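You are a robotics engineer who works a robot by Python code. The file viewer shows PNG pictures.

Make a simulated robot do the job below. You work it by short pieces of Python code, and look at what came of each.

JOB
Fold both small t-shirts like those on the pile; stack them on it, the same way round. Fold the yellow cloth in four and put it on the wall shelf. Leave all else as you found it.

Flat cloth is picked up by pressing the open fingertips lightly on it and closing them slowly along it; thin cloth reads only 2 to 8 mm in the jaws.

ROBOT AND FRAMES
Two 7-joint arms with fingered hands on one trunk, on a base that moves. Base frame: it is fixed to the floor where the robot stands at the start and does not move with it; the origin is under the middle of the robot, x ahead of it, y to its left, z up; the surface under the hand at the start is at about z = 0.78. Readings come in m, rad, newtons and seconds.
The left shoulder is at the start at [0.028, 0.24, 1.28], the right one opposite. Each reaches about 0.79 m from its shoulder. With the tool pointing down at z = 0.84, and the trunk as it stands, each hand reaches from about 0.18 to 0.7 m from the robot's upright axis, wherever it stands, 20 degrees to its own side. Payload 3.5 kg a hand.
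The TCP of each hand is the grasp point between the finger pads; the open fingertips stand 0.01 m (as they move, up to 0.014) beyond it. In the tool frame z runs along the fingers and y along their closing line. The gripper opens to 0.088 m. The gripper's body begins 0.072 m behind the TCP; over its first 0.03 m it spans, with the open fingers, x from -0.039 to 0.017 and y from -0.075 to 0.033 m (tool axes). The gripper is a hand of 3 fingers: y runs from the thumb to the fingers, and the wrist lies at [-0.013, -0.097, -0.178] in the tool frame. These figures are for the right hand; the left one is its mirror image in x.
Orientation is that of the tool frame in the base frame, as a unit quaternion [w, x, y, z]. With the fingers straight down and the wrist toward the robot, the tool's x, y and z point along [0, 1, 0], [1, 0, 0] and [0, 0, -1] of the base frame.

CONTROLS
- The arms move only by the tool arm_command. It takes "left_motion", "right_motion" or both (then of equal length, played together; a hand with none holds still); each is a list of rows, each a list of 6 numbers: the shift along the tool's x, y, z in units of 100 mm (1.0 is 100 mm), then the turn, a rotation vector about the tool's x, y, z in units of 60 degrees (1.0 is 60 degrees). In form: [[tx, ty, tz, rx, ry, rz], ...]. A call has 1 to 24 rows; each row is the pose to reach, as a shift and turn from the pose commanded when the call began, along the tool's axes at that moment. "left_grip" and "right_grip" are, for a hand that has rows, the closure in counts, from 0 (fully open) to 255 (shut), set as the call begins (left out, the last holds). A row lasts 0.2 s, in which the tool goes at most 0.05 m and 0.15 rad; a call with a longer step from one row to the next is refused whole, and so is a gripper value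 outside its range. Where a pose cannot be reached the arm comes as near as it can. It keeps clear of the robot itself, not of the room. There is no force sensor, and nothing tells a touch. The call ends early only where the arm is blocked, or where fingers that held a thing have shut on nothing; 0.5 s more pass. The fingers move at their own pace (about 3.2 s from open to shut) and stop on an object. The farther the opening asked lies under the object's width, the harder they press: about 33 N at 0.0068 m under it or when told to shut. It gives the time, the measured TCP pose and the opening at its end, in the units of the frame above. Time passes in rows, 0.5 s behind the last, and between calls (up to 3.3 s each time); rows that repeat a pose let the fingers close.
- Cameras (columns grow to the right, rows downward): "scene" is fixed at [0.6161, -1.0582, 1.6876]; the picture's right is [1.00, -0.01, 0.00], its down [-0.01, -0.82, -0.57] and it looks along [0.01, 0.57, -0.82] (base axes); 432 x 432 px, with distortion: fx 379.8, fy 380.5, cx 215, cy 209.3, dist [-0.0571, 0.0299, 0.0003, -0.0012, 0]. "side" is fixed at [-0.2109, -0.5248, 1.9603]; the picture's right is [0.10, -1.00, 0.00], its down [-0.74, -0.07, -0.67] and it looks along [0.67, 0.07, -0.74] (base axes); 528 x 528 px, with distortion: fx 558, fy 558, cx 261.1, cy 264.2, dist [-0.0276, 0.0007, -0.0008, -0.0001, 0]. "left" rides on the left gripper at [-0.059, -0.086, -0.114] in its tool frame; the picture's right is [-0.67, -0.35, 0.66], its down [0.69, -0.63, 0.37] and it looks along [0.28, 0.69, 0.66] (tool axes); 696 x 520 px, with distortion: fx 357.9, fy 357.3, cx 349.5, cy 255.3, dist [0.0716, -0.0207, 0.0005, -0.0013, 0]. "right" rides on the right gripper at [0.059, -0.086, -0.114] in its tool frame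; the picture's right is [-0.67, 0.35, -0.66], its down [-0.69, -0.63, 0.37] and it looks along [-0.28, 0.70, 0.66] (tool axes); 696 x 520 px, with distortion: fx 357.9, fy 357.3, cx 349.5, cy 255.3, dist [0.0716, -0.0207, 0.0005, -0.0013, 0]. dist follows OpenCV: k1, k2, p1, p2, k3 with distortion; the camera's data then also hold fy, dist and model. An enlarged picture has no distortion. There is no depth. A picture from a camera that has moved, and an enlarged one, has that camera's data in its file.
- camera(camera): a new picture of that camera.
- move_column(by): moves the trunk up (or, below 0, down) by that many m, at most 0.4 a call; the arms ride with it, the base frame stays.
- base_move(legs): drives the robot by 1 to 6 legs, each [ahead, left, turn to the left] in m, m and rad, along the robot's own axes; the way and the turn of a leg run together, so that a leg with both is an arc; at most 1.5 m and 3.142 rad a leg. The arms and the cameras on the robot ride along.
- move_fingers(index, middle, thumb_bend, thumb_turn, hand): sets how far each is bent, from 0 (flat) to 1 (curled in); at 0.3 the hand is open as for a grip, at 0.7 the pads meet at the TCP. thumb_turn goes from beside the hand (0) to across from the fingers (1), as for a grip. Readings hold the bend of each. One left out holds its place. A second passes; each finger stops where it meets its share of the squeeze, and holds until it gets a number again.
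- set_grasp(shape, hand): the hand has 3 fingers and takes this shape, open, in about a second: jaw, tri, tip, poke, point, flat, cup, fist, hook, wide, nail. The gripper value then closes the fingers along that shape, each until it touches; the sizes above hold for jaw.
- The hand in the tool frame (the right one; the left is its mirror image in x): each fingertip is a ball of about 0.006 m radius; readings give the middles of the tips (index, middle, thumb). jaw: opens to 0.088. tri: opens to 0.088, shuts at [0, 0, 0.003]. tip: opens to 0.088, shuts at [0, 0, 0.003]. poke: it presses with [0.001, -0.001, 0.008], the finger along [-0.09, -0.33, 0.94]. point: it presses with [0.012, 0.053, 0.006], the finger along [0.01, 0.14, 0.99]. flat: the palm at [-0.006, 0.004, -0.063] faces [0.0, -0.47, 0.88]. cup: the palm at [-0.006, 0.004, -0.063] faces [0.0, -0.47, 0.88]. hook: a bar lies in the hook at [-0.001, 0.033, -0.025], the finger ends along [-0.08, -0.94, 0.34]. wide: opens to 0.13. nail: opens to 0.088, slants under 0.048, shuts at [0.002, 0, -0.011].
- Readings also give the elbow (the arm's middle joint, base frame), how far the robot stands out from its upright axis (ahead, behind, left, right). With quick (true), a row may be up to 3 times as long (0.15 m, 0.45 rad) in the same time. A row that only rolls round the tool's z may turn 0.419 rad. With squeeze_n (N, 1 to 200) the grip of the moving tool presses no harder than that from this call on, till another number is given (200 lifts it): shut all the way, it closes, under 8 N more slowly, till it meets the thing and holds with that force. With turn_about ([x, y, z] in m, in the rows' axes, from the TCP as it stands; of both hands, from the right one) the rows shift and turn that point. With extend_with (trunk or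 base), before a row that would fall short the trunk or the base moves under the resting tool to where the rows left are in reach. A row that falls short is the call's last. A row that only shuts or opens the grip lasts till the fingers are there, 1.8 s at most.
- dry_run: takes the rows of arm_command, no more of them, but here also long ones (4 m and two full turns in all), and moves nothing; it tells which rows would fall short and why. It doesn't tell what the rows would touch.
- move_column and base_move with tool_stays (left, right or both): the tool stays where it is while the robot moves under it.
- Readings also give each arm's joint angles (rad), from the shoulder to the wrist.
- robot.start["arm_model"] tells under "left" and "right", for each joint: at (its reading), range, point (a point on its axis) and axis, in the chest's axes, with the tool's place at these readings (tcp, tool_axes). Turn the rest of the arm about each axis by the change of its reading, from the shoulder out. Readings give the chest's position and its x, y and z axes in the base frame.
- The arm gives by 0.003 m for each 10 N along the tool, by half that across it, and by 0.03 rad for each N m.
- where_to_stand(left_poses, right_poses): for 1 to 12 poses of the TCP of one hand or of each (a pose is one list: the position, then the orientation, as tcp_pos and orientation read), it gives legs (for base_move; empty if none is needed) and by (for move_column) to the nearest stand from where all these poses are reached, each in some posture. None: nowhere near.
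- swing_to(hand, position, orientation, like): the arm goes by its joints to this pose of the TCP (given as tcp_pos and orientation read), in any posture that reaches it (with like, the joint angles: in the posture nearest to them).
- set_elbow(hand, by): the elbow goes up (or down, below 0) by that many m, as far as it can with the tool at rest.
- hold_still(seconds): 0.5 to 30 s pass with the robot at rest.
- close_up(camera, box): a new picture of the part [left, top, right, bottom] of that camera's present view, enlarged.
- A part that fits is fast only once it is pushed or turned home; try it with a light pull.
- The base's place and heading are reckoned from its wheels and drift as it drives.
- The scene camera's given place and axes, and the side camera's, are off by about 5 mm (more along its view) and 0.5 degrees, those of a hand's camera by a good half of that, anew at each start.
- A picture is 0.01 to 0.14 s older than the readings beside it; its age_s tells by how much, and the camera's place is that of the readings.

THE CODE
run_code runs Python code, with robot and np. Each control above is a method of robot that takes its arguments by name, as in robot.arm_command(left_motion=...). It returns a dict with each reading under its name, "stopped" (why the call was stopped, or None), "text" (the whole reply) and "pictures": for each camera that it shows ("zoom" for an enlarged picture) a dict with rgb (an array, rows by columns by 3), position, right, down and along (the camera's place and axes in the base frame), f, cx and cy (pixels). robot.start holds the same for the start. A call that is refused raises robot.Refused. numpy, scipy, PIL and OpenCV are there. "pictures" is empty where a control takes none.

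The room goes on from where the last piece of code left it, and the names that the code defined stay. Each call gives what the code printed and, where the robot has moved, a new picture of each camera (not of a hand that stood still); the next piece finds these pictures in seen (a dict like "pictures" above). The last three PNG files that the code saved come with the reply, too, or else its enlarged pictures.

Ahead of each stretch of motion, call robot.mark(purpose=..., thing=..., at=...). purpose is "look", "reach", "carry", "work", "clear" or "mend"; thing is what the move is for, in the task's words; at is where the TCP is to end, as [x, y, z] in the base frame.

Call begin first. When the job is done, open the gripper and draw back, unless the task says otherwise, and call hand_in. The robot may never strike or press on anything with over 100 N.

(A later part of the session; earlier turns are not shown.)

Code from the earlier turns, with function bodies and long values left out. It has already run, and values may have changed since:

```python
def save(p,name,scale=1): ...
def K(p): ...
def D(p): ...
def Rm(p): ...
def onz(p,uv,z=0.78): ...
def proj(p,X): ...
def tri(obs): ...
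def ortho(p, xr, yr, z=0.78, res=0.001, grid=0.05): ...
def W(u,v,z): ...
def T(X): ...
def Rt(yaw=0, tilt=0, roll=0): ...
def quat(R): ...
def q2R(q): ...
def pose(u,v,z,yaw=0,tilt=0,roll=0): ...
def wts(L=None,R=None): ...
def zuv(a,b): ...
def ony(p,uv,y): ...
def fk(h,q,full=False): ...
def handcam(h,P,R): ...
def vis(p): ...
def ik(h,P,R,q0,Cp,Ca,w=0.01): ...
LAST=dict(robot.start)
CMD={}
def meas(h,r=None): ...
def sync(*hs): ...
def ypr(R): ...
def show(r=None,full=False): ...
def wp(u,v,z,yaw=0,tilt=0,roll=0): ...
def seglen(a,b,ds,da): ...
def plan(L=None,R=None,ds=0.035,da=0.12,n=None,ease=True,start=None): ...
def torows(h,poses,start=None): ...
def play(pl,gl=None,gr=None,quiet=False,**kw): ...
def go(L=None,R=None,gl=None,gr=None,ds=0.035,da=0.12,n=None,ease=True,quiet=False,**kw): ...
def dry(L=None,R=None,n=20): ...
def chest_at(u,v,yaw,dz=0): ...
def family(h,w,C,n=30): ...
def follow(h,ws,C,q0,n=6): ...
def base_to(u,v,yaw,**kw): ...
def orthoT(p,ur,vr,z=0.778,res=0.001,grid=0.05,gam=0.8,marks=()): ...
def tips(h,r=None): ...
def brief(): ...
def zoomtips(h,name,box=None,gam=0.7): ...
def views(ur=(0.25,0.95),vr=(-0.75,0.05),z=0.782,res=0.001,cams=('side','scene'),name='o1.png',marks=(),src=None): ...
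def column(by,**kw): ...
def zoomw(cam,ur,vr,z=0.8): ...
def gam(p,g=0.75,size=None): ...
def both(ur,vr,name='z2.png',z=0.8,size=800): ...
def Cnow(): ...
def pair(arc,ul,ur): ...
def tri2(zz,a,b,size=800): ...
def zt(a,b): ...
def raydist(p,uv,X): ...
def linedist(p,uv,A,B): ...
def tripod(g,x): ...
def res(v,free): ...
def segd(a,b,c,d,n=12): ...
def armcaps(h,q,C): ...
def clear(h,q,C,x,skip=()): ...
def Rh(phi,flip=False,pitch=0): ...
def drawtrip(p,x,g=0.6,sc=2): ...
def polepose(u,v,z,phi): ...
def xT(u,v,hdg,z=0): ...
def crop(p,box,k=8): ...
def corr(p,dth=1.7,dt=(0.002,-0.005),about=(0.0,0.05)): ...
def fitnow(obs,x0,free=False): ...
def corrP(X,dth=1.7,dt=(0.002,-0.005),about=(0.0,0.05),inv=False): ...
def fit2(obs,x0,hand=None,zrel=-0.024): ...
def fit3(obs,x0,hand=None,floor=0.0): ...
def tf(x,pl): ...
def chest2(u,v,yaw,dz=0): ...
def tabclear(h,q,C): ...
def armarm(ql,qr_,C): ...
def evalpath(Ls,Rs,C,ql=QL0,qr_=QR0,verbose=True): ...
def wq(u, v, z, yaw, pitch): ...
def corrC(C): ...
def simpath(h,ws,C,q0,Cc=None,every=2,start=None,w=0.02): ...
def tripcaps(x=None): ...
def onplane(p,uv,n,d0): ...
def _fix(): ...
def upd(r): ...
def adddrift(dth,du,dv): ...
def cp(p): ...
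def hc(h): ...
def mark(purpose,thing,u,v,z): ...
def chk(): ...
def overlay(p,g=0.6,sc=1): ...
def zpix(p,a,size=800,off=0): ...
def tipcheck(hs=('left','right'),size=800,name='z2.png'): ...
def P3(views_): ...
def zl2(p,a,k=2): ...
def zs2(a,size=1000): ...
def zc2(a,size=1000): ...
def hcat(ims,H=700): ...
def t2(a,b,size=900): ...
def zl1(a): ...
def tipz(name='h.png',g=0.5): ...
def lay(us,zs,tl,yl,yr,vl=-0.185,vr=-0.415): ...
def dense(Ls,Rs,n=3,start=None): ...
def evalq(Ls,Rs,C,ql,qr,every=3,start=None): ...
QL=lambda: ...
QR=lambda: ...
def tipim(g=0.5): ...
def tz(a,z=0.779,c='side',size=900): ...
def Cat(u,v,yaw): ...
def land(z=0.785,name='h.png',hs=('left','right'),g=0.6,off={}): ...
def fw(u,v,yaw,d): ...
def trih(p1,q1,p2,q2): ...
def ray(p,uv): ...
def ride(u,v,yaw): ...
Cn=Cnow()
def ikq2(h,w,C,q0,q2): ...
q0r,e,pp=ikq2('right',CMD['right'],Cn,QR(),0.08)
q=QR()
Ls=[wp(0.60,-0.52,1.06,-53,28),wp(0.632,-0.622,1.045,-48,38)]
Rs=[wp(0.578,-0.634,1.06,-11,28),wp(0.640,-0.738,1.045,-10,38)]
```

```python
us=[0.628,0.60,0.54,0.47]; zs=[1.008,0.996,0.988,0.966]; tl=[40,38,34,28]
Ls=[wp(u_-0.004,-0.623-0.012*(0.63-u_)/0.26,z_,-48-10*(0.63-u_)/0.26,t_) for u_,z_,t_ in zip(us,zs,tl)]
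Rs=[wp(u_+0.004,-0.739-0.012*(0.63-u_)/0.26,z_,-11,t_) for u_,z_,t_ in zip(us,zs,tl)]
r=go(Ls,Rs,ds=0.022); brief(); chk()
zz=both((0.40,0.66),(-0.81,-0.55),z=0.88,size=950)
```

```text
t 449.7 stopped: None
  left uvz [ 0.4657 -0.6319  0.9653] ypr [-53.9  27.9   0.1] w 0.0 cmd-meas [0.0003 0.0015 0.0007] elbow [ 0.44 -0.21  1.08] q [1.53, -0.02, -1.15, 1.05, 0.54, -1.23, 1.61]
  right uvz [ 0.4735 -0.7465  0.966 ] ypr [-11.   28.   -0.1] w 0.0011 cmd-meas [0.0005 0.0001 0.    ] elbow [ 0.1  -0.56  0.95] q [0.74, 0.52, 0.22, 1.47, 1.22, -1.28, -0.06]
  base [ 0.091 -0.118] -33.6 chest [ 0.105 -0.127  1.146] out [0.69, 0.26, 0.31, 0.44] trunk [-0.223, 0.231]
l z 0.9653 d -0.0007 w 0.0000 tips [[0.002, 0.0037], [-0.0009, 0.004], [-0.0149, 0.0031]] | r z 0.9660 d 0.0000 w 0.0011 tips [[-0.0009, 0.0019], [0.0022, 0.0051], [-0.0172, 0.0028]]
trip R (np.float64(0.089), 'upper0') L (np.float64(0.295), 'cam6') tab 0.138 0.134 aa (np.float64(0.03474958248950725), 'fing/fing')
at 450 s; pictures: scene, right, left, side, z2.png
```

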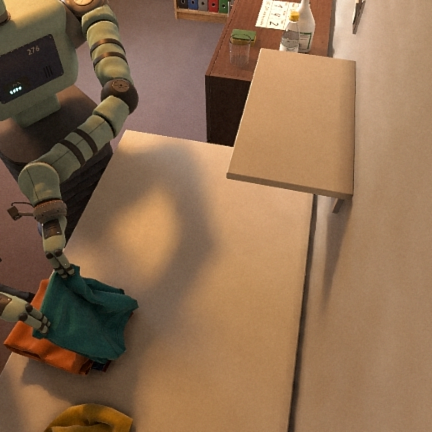

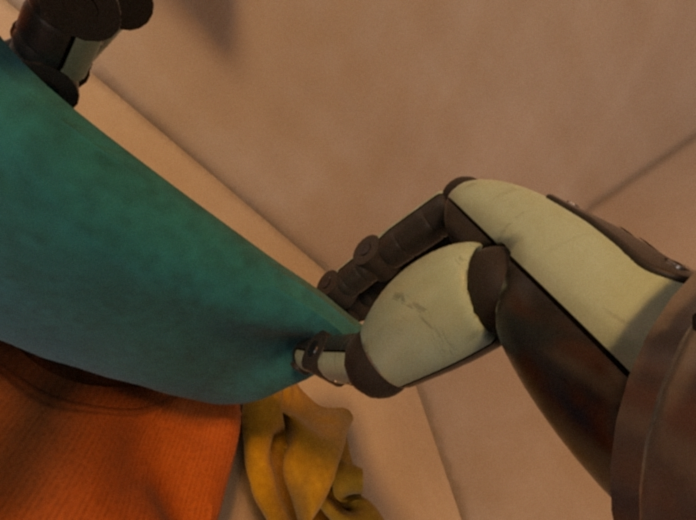

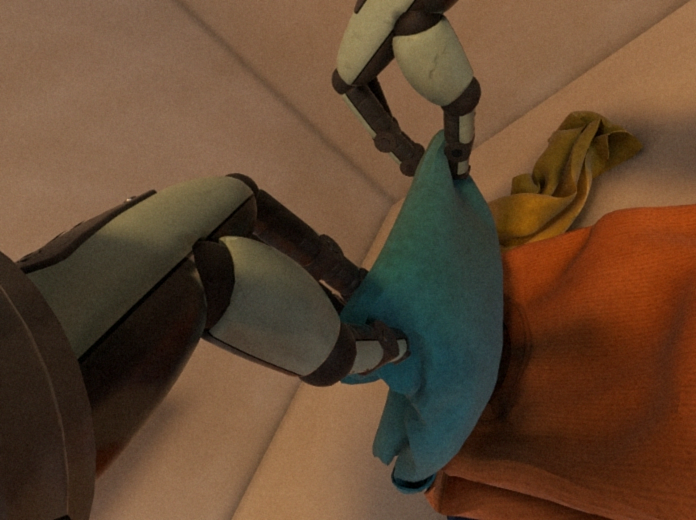

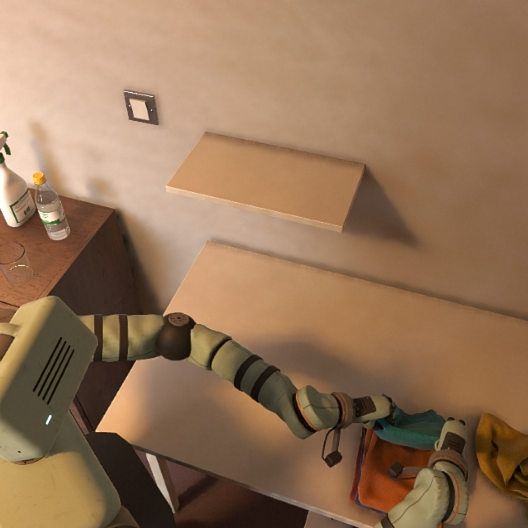

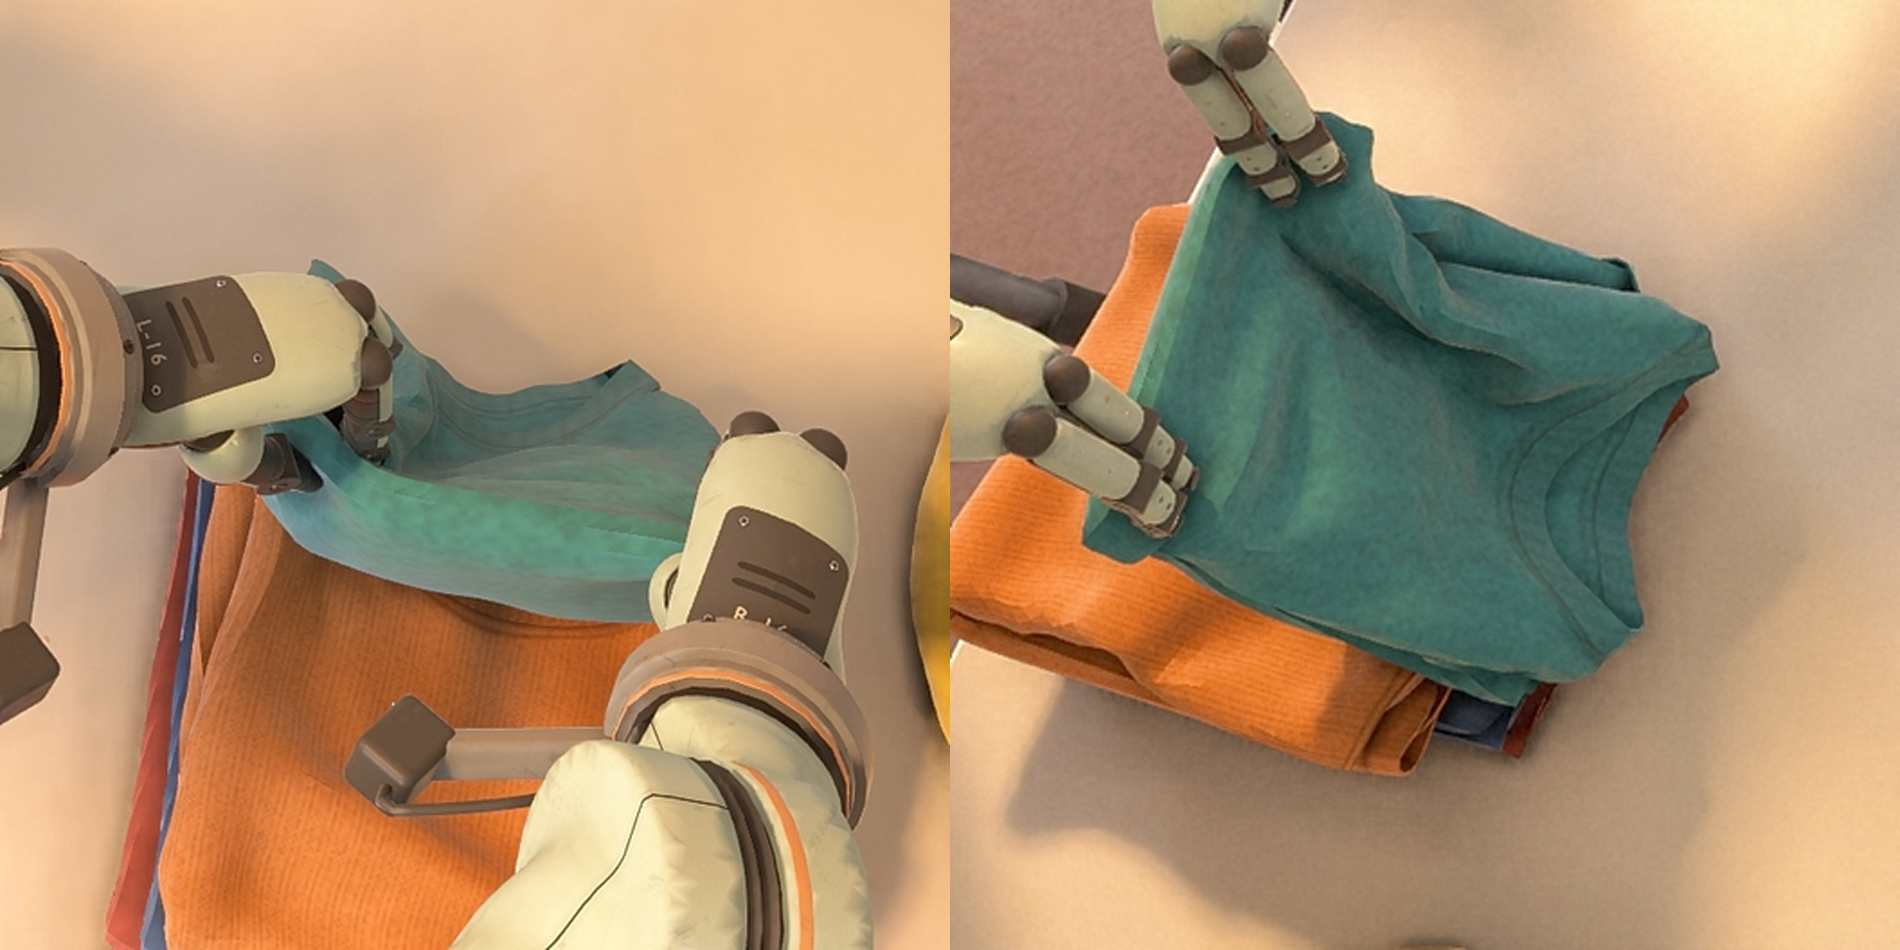

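```python
us=[0.412,0.387,0.374]; zs=[0.925,0.893,0.868]; tl=[22,19,18]
Ls=[wp(u_-0.004,-0.623-0.014*(0.63-u_)/0.26,z_,-54,t_) for u_,z_,t_ in zip(us,zs,tl)]
Rs=[wp(u_+0.004,-0.739-0.014*(0.63-u_)/0.26,z_,-13,t_) for u_,z_,t_ in zip(us,zs,tl)]
_=evalq(Ls,Rs,Cnow(),QL(),QR())
for q2 in (0.4,0.3,0.2,0.1):
    q,e,pp=ikq2('right',CMD['right'],Cnow(),QR(),q2); print(q2,T(pp[3]).round(3))
print('neck L',t2((315,262),(1718,370),950),'neck R',t2((630,361),(1643,627),950))
```

```text
L [ 0.43 -0.63  0.94] e0.000 [ 1.5 -0.1 -1.2  1.   0.6 -1.3  1.6] el [ 0.42 -0.22  1.07] tab 0.12 | R [ 0.44 -0.75  0.94] e0.000 [ 0.6  0.6  0.2  1.5  1.2 -1.3 -0. ] el [ 0.08 -0.56  0.94] trip 0.06 tab 0.12 | aa 0.032 palm/cam
 L [ 0.39 -0.64  0.91] e0.000 [ 1.5 -0.2 -1.2  0.9  0.6 -1.3  1.6] el [ 0.39 -0.23  1.06] tab 0.11 | R [ 0.4  -0.75  0.91] e0.000 [ 0.5  0.6  0.3  1.6  1.3 -1.4 -0. ] el [ 0.05 -0.56  0.92] trip 0.04 tab 0.10 | aa 0.026 palm/cam
 L [ 0.37 -0.64  0.87] e0.000 [ 1.5 -0.3 -1.2  0.7  0.6 -1.2  1.6] el [ 0.36 -0.24  1.05] tab 0.10 | R [ 0.38 -0.75  0.87] e0.000 [ 0.5  0.6  0.3  1.6  1.3 -1.3 -0.1] el [ 0.03 -0.55  0.91] trip 0.04 tab 0.08 | aa 0.024 palm/cam
0.4 [ 0.133 -0.544  0.939]
0.3 [ 0.156 -0.526  0.937]
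0.2 [ 0.181 -0.507  0.941]
0.1 [ 0.209 -0.488  0.951]
neck L ([0.602, -0.617, 0.835], 0.0039) neck R ([0.604, -0.723, 0.832], 0.0026)
at 450 s; pictures: none, as the robot has not moved
```

```python
r=upd(robot.set_elbow(hand='right',by=-0.015)); show(); chk()
Ls=[wp(u_-0.004,-0.626-0.014*(0.63-u_)/0.26,z_,-52,t_) for u_,z_,t_ in zip(us,zs,tl)]
Rs=[wp(u_+0.004,-0.742-0.014*(0.63-u_)/0.26,z_,-11,t_) for u_,z_,t_ in zip(us,zs,tl)]
_=evalq(Ls,Rs,Cnow(),QL(),QR())
r=go(Ls[:2],Rs[:2],ds=0.022); brief(); chk()
zz=both((0.34,0.62),(-0.81,-0.55),z=0.87,size=950)
```

```text
t 450.7 stopped: None
  left uvz [ 0.4655 -0.6318  0.9655] ypr [-53.8  27.9  -0.1] w 0.0 cmd-meas [0.0005 0.0015 0.0005] elbow [ 0.44 -0.21  1.08] q [1.53, -0.03, -1.15, 1.05, 0.54, -1.23, 1.61]
  right uvz [ 0.4734 -0.7468  0.9659] ypr [-11.   28.   -0.1] w 0.0011 cmd-meas [0.0006 0.0004 0.0001] elbow [ 0.12 -0.55  0.94] q [0.75, 0.47, 0.28, 1.47, 1.2, -1.34, -0.09]
  base [ 0.091 -0.118] -33.6 chest [ 0.105 -0.126  1.147] out [0.69, 0.26, 0.31, 0.44] trunk [-0.223, 0.231]
trip R (np.float64(0.101), 'upper0') L (np.float64(0.294), 'cam6') tab 0.138 0.134 aa (np.float64(0.03441171414417552), 'fing/fing')
 L [ 0.43 -0.64  0.94] e0.000 [ 1.5 -0.1 -1.2  1.   0.6 -1.3  1.6] el [ 0.42 -0.22  1.07] tab 0.12 | R [ 0.44 -0.75  0.94] e0.000 [ 0.7  0.5  0.3  1.5  1.3 -1.4 -0.1] el [ 0.09 -0.56  0.93] trip 0.08 tab 0.12 | aa 0.034 palm/cam
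 L [ 0.39 -0.64  0.91] e0.000 [ 1.5 -0.3 -1.2  0.8  0.6 -1.3  1.6] el [ 0.38 -0.23  1.07] tab 0.11 | R [ 0.4  -0.75  0.91] e0.000 [ 0.6  0.5  0.3  1.5  1.3 -1.4 -0.1] el [ 0.07 -0.55  0.92] trip 0.06 tab 0.10 | aa 0.030 palm/cam
 L [ 0.37 -0.64  0.87] e0.000 [ 1.5 -0.4 -1.2  0.7  0.6 -1.2  1.7] el [ 0.35 -0.24  1.06] tab 0.10 | R [ 0.38 -0.76  0.87] e0.000 [ 0.5  0.5  0.3  1.5  1.3 -1.4 -0.2] el [ 0.05 -0.54  0.91] trip 0.05 tab 0.08 | aa 0.027 palm/cam
t 452.9 stopped: None
  left uvz [ 0.3996 -0.6395  0.9132] ypr [-51.9  21.   -0. ] w 0.0 cmd-meas [-0.0166  0.0004 -0.0202] elbow [ 0.39 -0.23  1.09] q [1.61, -0.2, -1.32, 0.86, 0.71, -1.25, 1.74]
  right uvz [ 0.3958 -0.7547  0.8994] ypr [-11.   19.7   0.1] w 0.0004 cmd-meas [-0.0048 -0.0003 -0.0064] elbow [ 0.06 -0.55  0.92] q [0.56, 0.53, 0.32, 1.54, 1.3, -1.43, -0.1]
  base [ 0.091 -0.118] -33.6 chest [ 0.105 -0.127  1.146] out [0.63, 0.26, 0.32, 0.49] trunk [-0.223, 0.231]
l z 0.9132 d 0.0202 w 0.0000 tips [[0.002, 0.0037], [-0.0009, 0.004], [-0.0149, 0.0031]] | r z 0.8994 d 0.0064 w 0.0004 tips [[-0.0014, 0.0022], [0.0013, 0.0051], [-0.0172, 0.0028]]
trip R (np.float64(0.053), 'fore0') L (np.float64(0.249), 'cam6') tab 0.116 0.101 aa (np.float64(0.03488241641822846), 'fing/fing')
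at 454 s; pictures: scene, right, left, side, z2.png
```

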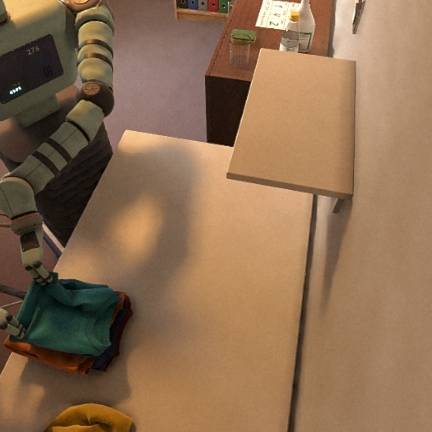

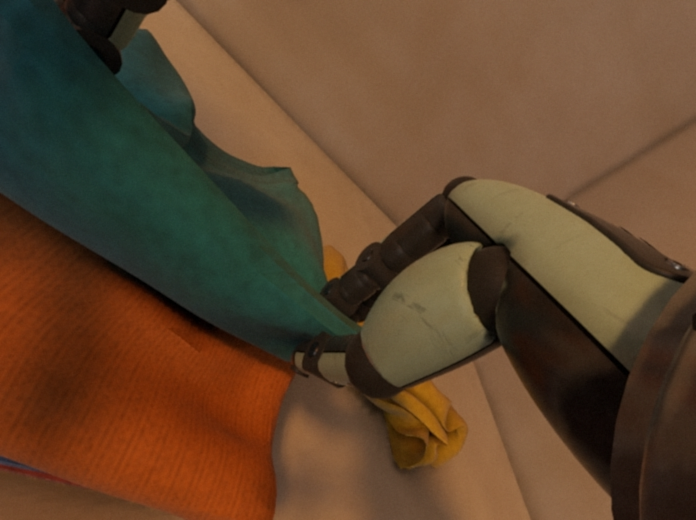

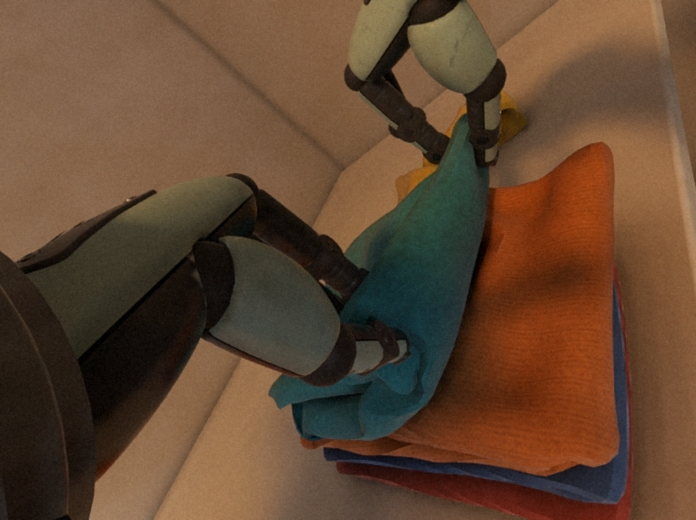

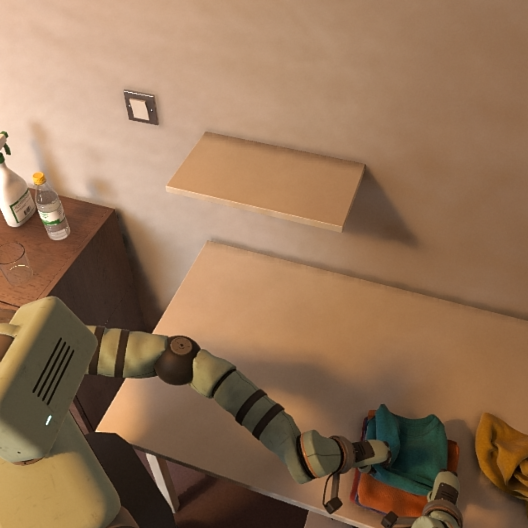

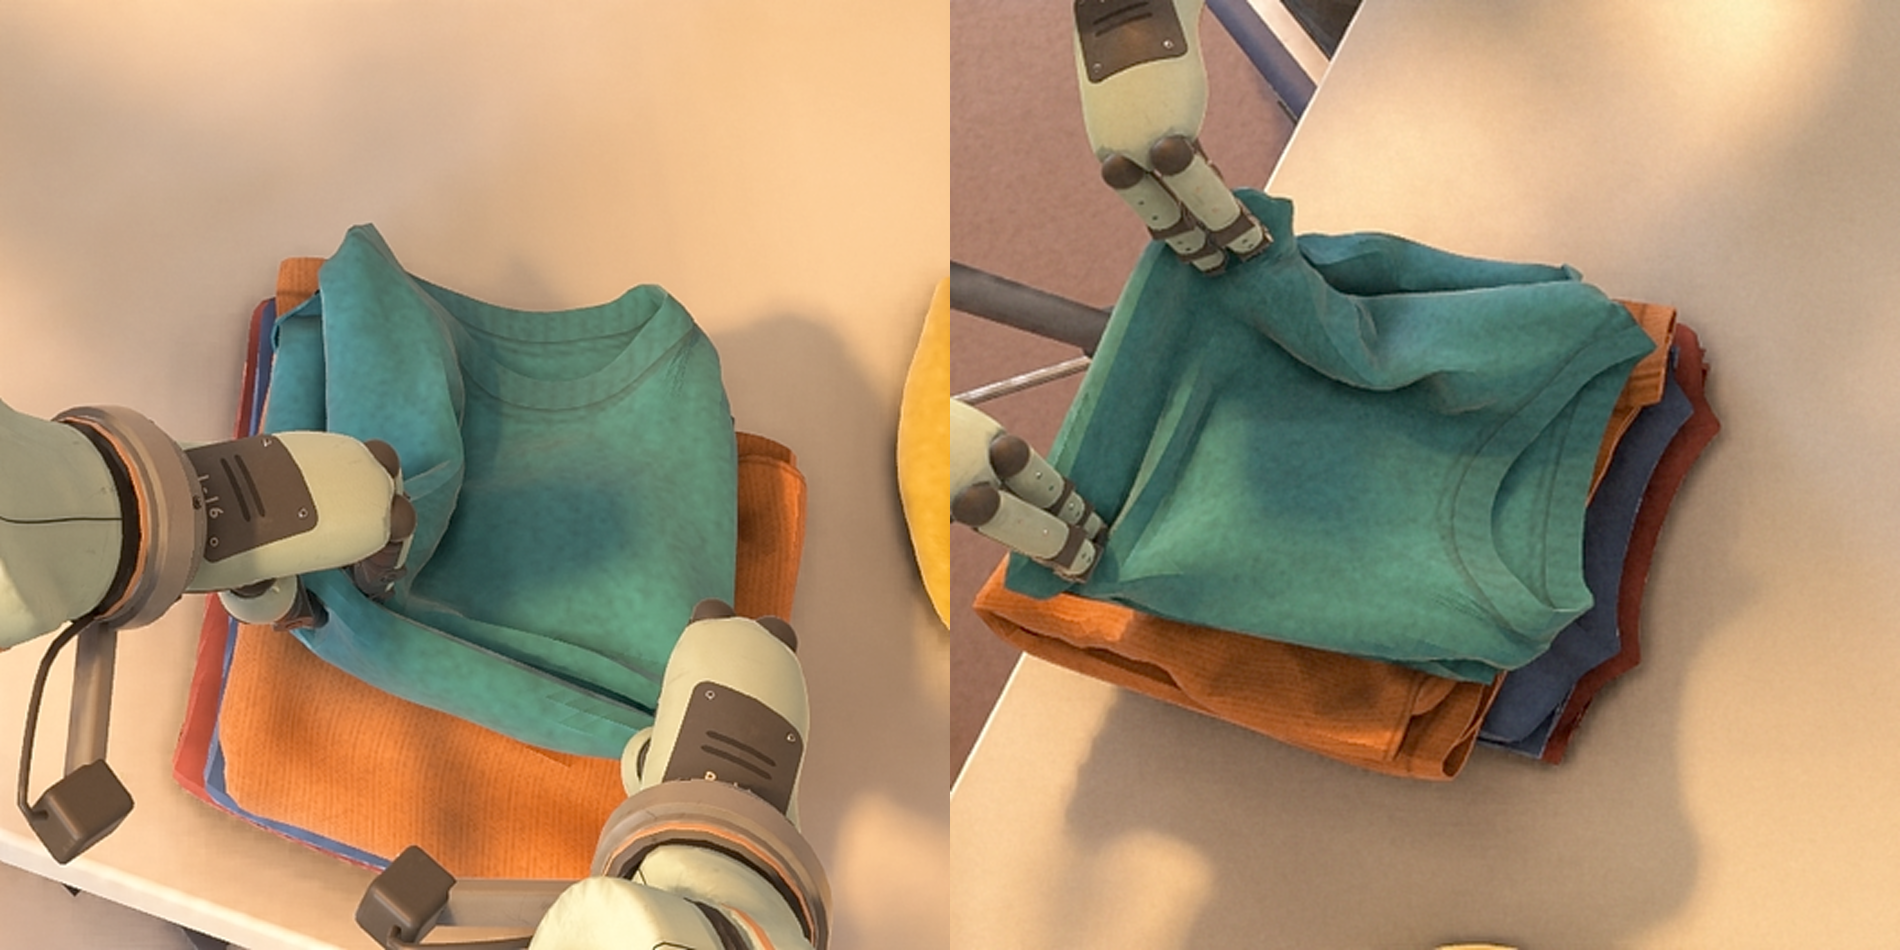

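```python
t_=LAST['text']; i=t_.find('short'); print(t_[-700:])
sync()
for yl,tl_ in [(-52,18),(-60,18),(-44,18),(-52,10),(-60,8),(-44,8)]:
    print(yl,tl_); dry([wp(0.384,-0.640,0.893,yl,tl_),wp(0.370,-0.640,0.868,yl,tl_)],None,n=6)
```

```text
[0.144, 0.833, 0.527, 0.092]
right_width: 0.0004
right_shape: jaw
right_bend: [0.72, 0.71, 0.62, 1.0]
right_fingertips: [[0.004, -0.0014, 0.0022], [-0.0062, 0.0013, 0.0051], [-0.001, -0.0172, 0.0028]]
right_joint angles: [0.559, 0.527, 0.318, 1.545, 1.297, -1.433, -0.096]
right_elbow: [-0.079, -0.541, 0.921]
left joints allow a turn about the tool's z of: [0.873, 0.0]
right joints allow a turn about the tool's z of: [0.873, -1.745]
trunk travel left (down, up): [-0.223, 0.231]
robot x, y, heading: [0.0615, -0.1308, -0.837]
stands out: [0.63, 0.26, 0.32, 0.49]
chest position: [0.0723, -0.1423, 1.1464]
chest axes: [[0.6642, -0.7334, -0.1449], [0.7414, 0.671, 0.002], [0.0958, -0.1088, 0.9894]]
-52 18
-60 18
-44 18
-52 10
-60 8
-44 8
at 460 s; pictures: scene, side
```

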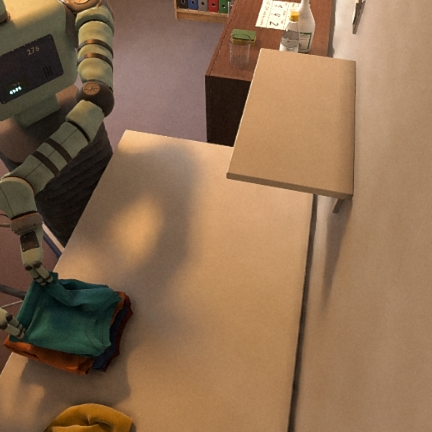

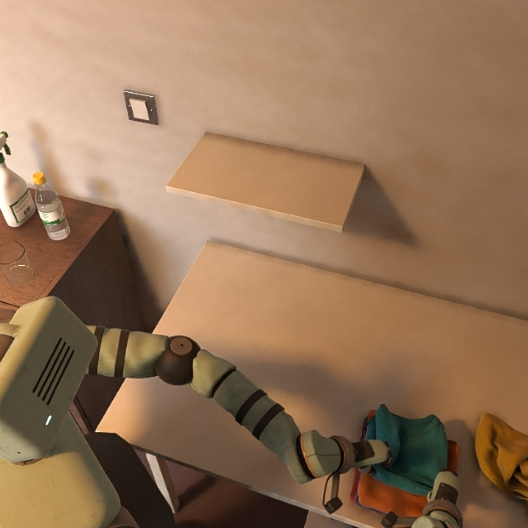

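```python
print([l for l in LAST['text'].split('\n') if 'row' in l or 'short' in l])
for yl,tl_ in [(-52,18),(-62,18),(-70,18),(-62,28)]:
    print(yl,tl_, dry([wp(0.384,-0.640,0.893,yl,tl_),wp(0.370,-0.640,0.868,yl,tl_)],None,n=6)[:500])
```

```text
["left hand out of reach, approached as far as the arm can: row 6 (row 6: the arm would meet the robot's body; short by 0.019 m and 0.017 rad)"]
-52 18 left hand would fall short: row 2, 3, 4, 5, 6 (row 2: the arm would meet the robot's body; short by 0.011 m and 0.017 rad; no clear posture reaches the last pose from here; it does with the base 0.0 m ahead and -0.1 to the left; it does with the tool turned by [-0.471, 0.175, -0.122] rad about the base axes; with extend_with the robot looks for a place from which the rows are in reach)
left fingertips at the last pose, as now bent (base frame): [[0.198, -0.709, 0.867], [0.211, -0.7, 0.865], [0.1
-62 18 every row is in reach
left fingertips at the last pose, as now bent (base frame): [[0.197, -0.708, 0.867], [0.212, -0.702, 0.865], [0.197, -0.692, 0.862]]
-70 18 every row is in reach
left fingertips at the last pose, as now bent (base frame): [[0.196, -0.708, 0.867], [0.212, -0.704, 0.865], [0.199, -0.691, 0.862]]
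-62 28 every row is in reach
left fingertips at the last pose, as now bent (base frame): [[0.197, -0.709, 0.867], [0.212, -0.703, 0.865], [0.197, -0.693, 0.859]]
at 466 s; pictures: scene, side
```

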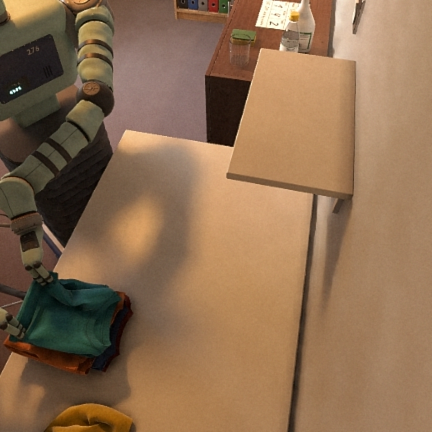

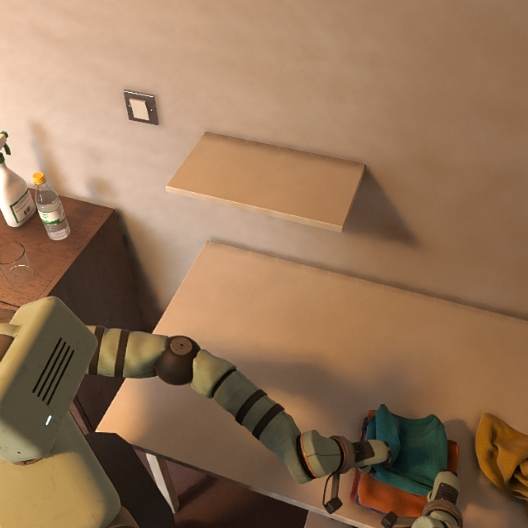

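```python
Ls=[wp(0.383,-0.639,0.893,-61,22),wp(0.369,-0.639,0.869,-62,22)]
Rs=[wp(0.388,-0.755,0.886,-11,20),wp(0.378,-0.756,0.868,-11,20)]
print(dry(Ls,Rs,n=5)[:200])
r=go(Ls,Rs,n=5); brief(); chk()
zz=both((0.33,0.60),(-0.81,-0.56),z=0.85,size=950)
```

```text
every row is in reach
left fingertips at the last pose, as now bent (base frame): [[0.196, -0.707, 0.868], [0.211, -0.701, 0.866], [0.196, -0.691, 0.862]]
right fingertips at the last pose, as now ben
t 471.5 stopped: None
  left uvz [ 0.3697 -0.6393  0.8699] ypr [-61.8  22.2   0.2] w 0.0 cmd-meas [-0.0007  0.0003 -0.0009] elbow [ 0.39 -0.23  1.08] q [1.61, -0.2, -1.55, 0.9, 0.67, -1.03, 1.79]
  right uvz [ 0.3772 -0.756   0.8682] ypr [-10.9  19.9  -0.2] w 0.0 cmd-meas [ 0.0008  0.     -0.0002] elbow [ 0.04 -0.54  0.91] q [0.48, 0.5, 0.34, 1.54, 1.3, -1.38, -0.2]
  base [ 0.091 -0.118] -33.6 chest [ 0.104 -0.126  1.147] out [0.62, 0.26, 0.32, 0.5] trunk [-0.223, 0.231]
l z 0.8699 d 0.0009 w 0.0000 tips [[0.0034, 0.0038], [-0.0024, 0.0032], [-0.0151, 0.0024]] | r z 0.8682 d 0.0002 w 0.0000 tips [[-0.0023, 0.0017], [0.0013, 0.0051], [-0.0183, 0.0031]]
trip R (np.float64(0.047), 'fore0') L (np.float64(0.259), 'cam0') tab 0.099 0.085 aa (np.float64(0.035983822146120704), 'palm/cam')
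at 473 s; pictures: scene, right, left, side, z2.png
```

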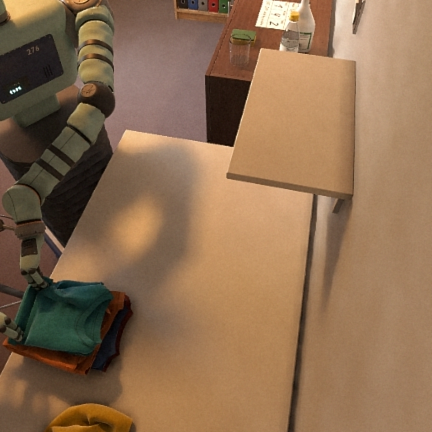

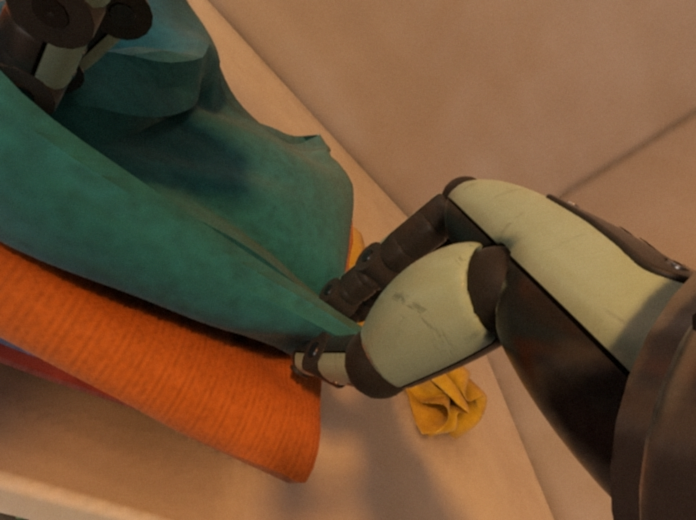

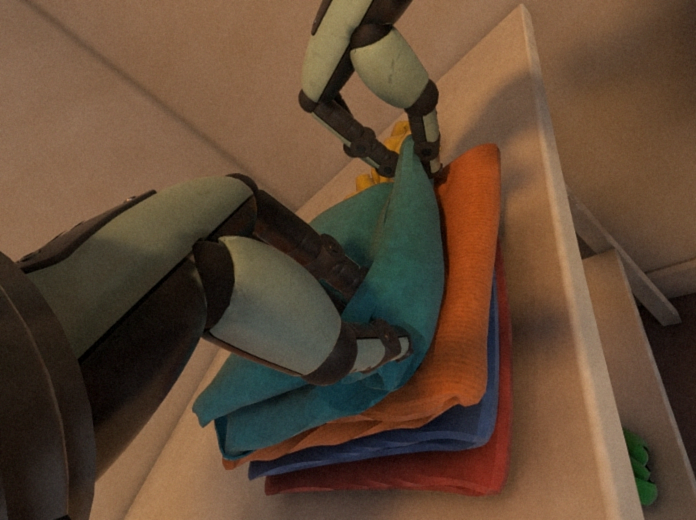

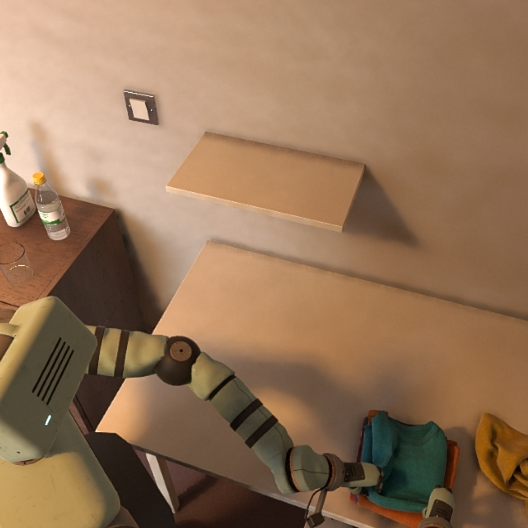

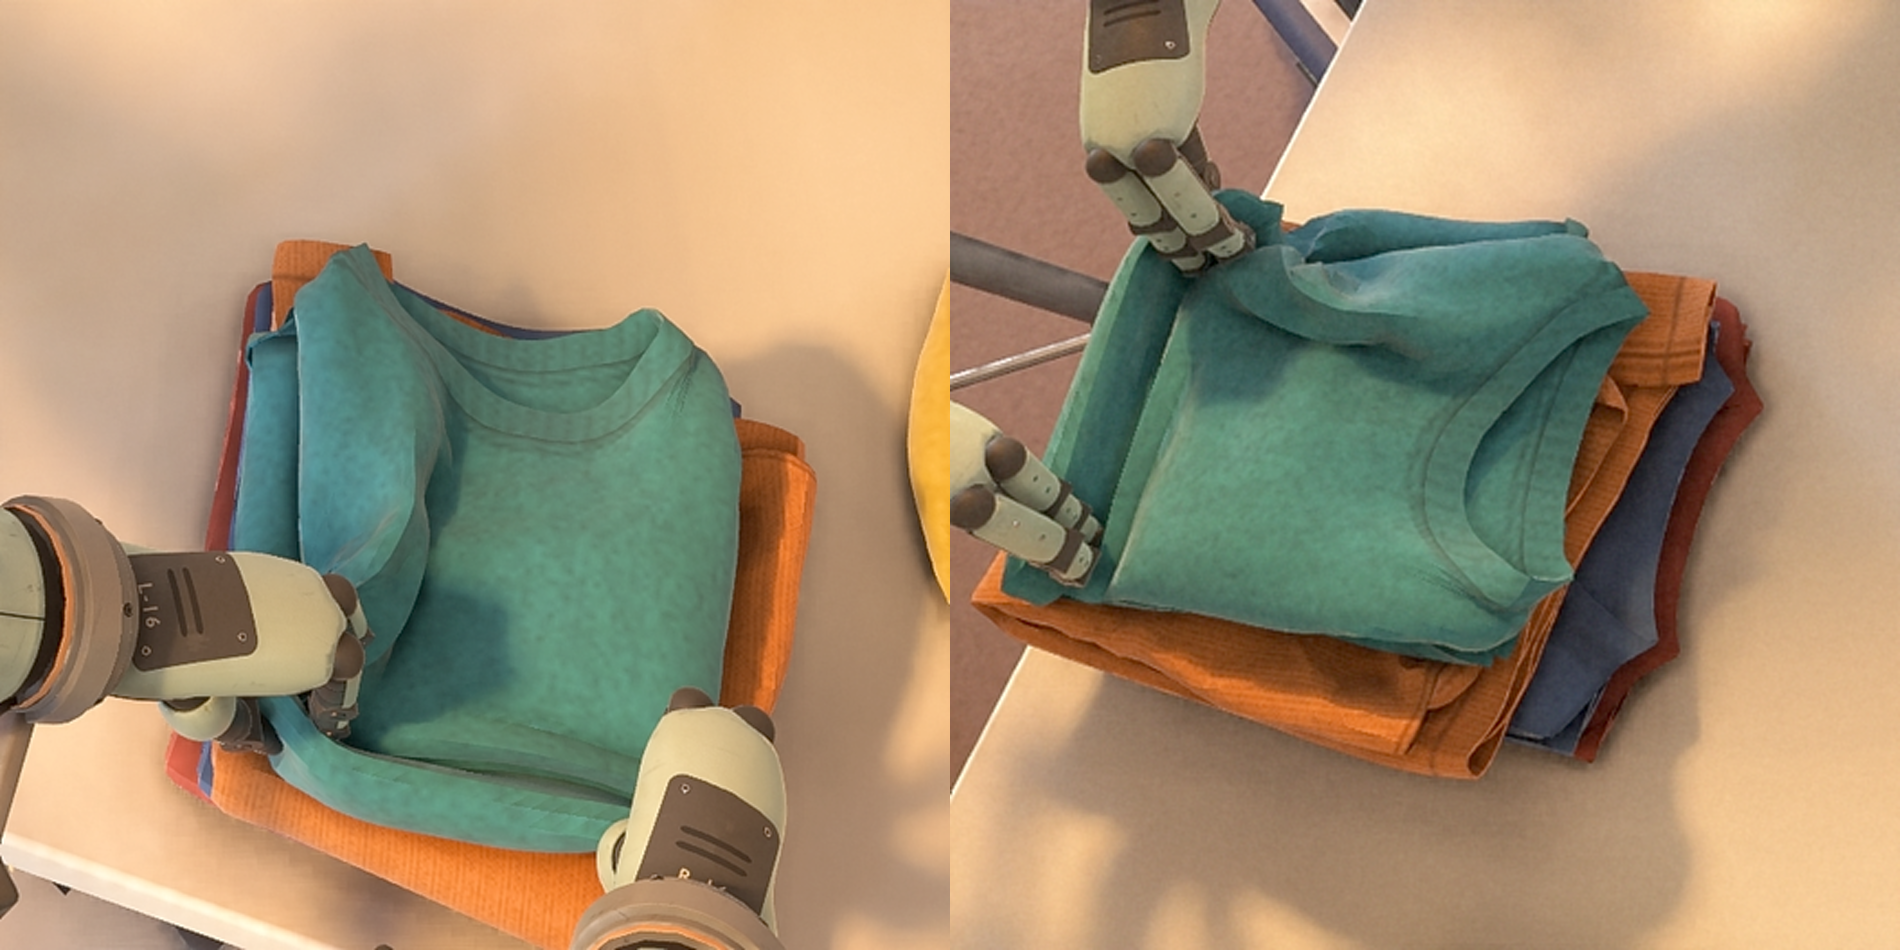

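```python
mark('clear','green t-shirt',0.37,-0.75,0.93)
Ls=[wp(0.362,-0.636,0.872,-64,16),wp(0.354,-0.628,0.874,-66,10)]
Rs=[wp(0.369,-0.755,0.871,-11,14),wp(0.357,-0.753,0.873,-11,7)]
d_=dry(Ls,Rs,n=7); print(d_[:300]); _=evalq(Ls,Rs,Cnow(),QL(),QR())
if d_.startswith('every'):
    r=go(Ls,Rs,gl=150,gr=150,n=7,ease=False); brief(); chk()
    zz=both((0.33,0.60),(-0.81,-0.56),z=0.85,size=950)
```

```text
every row is in reach
left fingertips at the last pose, as now bent (base frame): [[0.183, -0.693, 0.871], [0.198, -0.686, 0.872], [0.183, -0.675, 0.869]]
right fingertips at the last pose, as now bent (base frame): [[0.16, -0.807, 0.871], [0.158, -0.819, 0.869], [0.144, -0.805, 0.868]]
 L [ 0.36 -0.64  0.87] e0.000 [ 1.6 -0.2 -1.5  0.8  0.9 -1.   1.6] el [ 0.39 -0.24  1.09] tab 0.11 | R [ 0.37 -0.75  0.87] e0.000 [ 0.5  0.6  0.3  1.5  1.3 -1.5 -0.1] el [ 0.04 -0.55  0.92] trip 0.04 tab 0.10 | aa 0.031 palm/cam
 L [ 0.35 -0.63  0.87] e0.000 [ 1.7 -0.2 -1.5  0.8  1.  -1.   1.4] el [ 0.39 -0.24  1.1 ] tab 0.12 | R [ 0.36 -0.75  0.87] e0.000 [ 0.5  0.6  0.3  1.5  1.3 -1.6  0. ] el [ 0.04 -0.56  0.93] trip 0.04 tab 0.11 | aa 0.030 palm/cam
t 476.4 stopped: None
  left uvz [ 0.3532 -0.6267  0.8744] ypr [-66.3   9.9   0.1] w 0.0374 cmd-meas [ 0.0008 -0.0013 -0.0004] elbow [ 0.4  -0.23  1.1 ] q [1.66, -0.18, -1.46, 0.88, 1.01, -1.04, 1.46]
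  right uvz [ 0.3567 -0.7533  0.8734] ypr [-11.    6.9  -0.2] w 0.0374 cmd-meas [ 0.0003  0.0003 -0.0004] elbow [ 0.04 -0.56  0.93] q [0.54, 0.6, 0.27, 1.55, 1.33, -1.64, 0.05]
  base [ 0.091 -0.118] -33.6 chest [ 0.105 -0.127  1.146] out [0.62, 0.26, 0.32, 0.5] trunk [-0.223, 0.231]
l z 0.8744 d 0.0004 w 0.0374 tips [[0.0244, 0.003], [0.0241, 0.0036], [-0.0244, 0.0024]] | r z 0.8734 d 0.0004 w 0.0374 tips [[0.0238, 0.0033], [0.0242, 0.0034], [-0.0252, 0.003]]
trip R (np.float64(0.037), 'upper0') L (np.float64(0.25), 'palm6') tab 0.122 0.109 aa (np.float64(0.029469921498163708), 'palm/cam')
at 478 s; pictures: scene, right, left, side, z2.png
```

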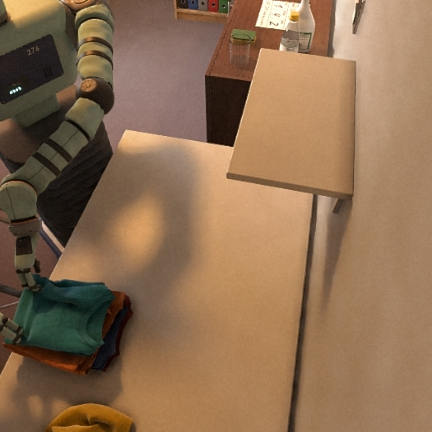

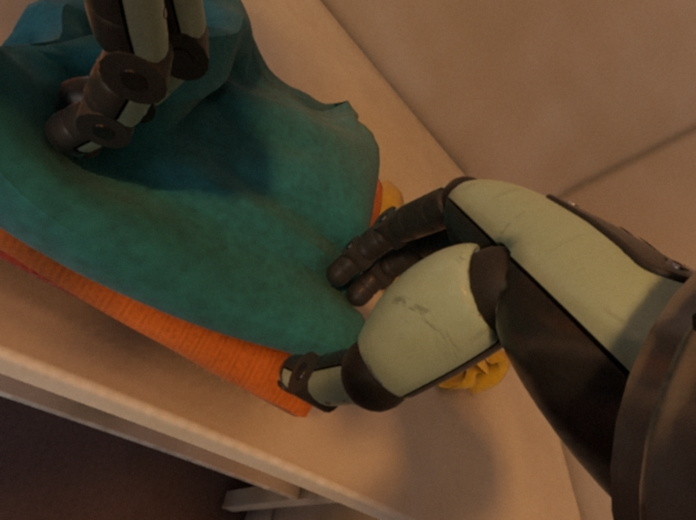

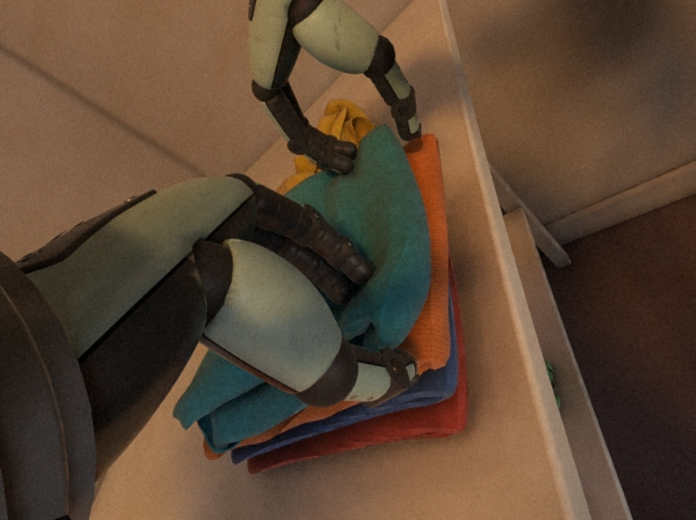

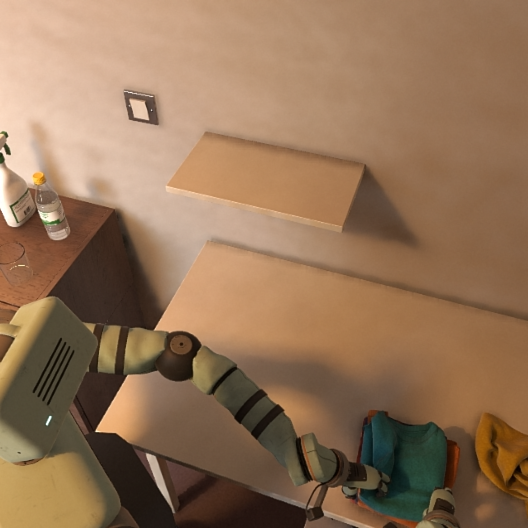

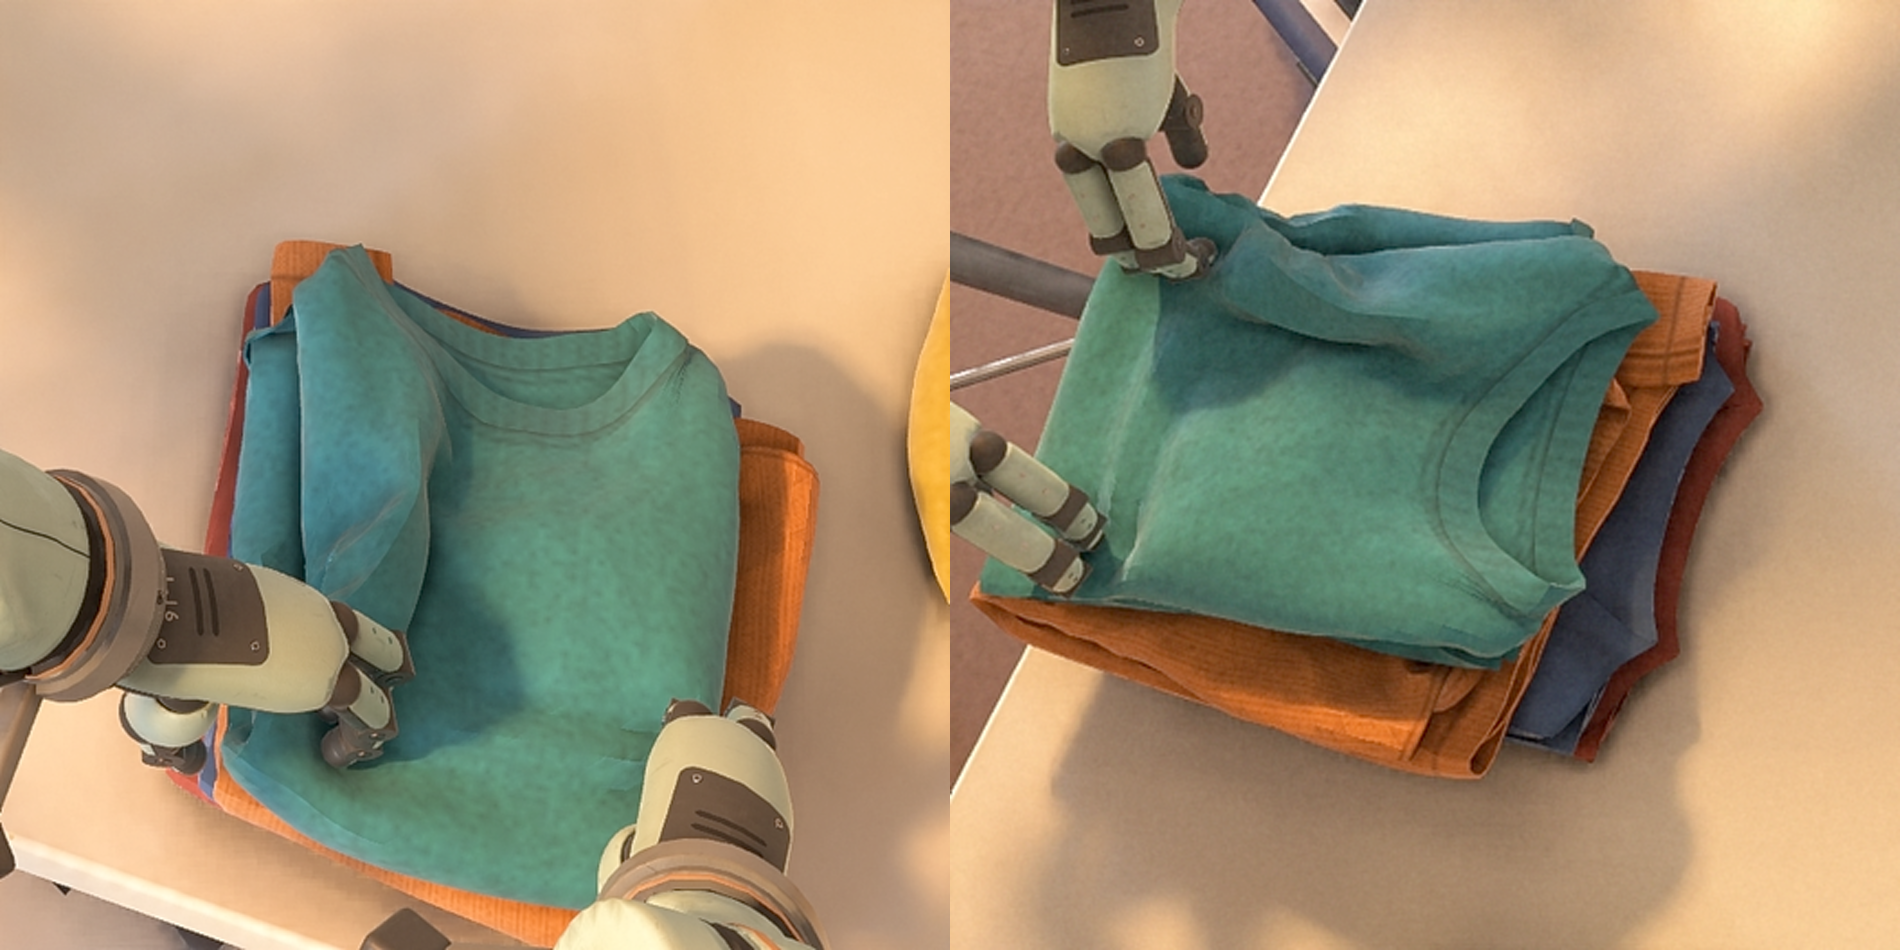

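```python
Ls=[wp(0.358,-0.622,0.90,-66,10),wp(0.41,-0.57,0.945,-62,14),wp(0.50,-0.45,0.96,-50,15)]
Rs=[wp(0.366,-0.752,0.90,-13,7),wp(0.42,-0.755,0.945,-22,12),wp(0.52,-0.78,0.955,-35,20)]
print(dry(Ls,Rs,n=10)[:100]); _=evalq(Ls,Rs,Cnow(),QL(),QR())
```

```text
every row is in reach
left fingertips at the last pose, as now bent (base frame): [[0.38, -0.577, 0.
 L [ 0.39 -0.59  0.93] e0.000 [ 1.7  0.1 -1.4  1.3  1.  -1.2  1.6] el [ 0.47 -0.2   1.13] tab 0.16 | R [ 0.4  -0.75  0.93] e0.000 [ 0.7  0.6  0.2  1.6  1.2 -1.6  0.3] el [ 0.08 -0.57  0.95] trip 0.07 tab 0.13 | aa 0.044 palm/cam
 L [ 0.45 -0.52  0.95] e0.000 [ 1.7  0.3 -1.4  1.6  1.  -1.4  1.8] el [ 0.52 -0.15  1.14] tab 0.18 | R [ 0.46 -0.77  0.95] e0.000 [ 0.8  0.5  0.2  1.5  0.9 -1.5  0.4] el [ 0.12 -0.57  0.96] trip 0.11 tab 0.14 | aa 0.096 palm/cam
 L [ 0.5  -0.45  0.96] e0.000 [ 1.6  0.6 -1.4  1.9  1.  -1.5  2. ] el [ 0.56 -0.09  1.15] tab 0.14 | R [ 0.52 -0.78  0.96] e0.000 [ 0.9  0.5  0.1  1.2  0.7 -1.3  0.4] el [ 0.17 -0.56  0.98] trip 0.12 tab 0.12 | aa 0.162 fing/cam
at 478 s; pictures: scene, side
```

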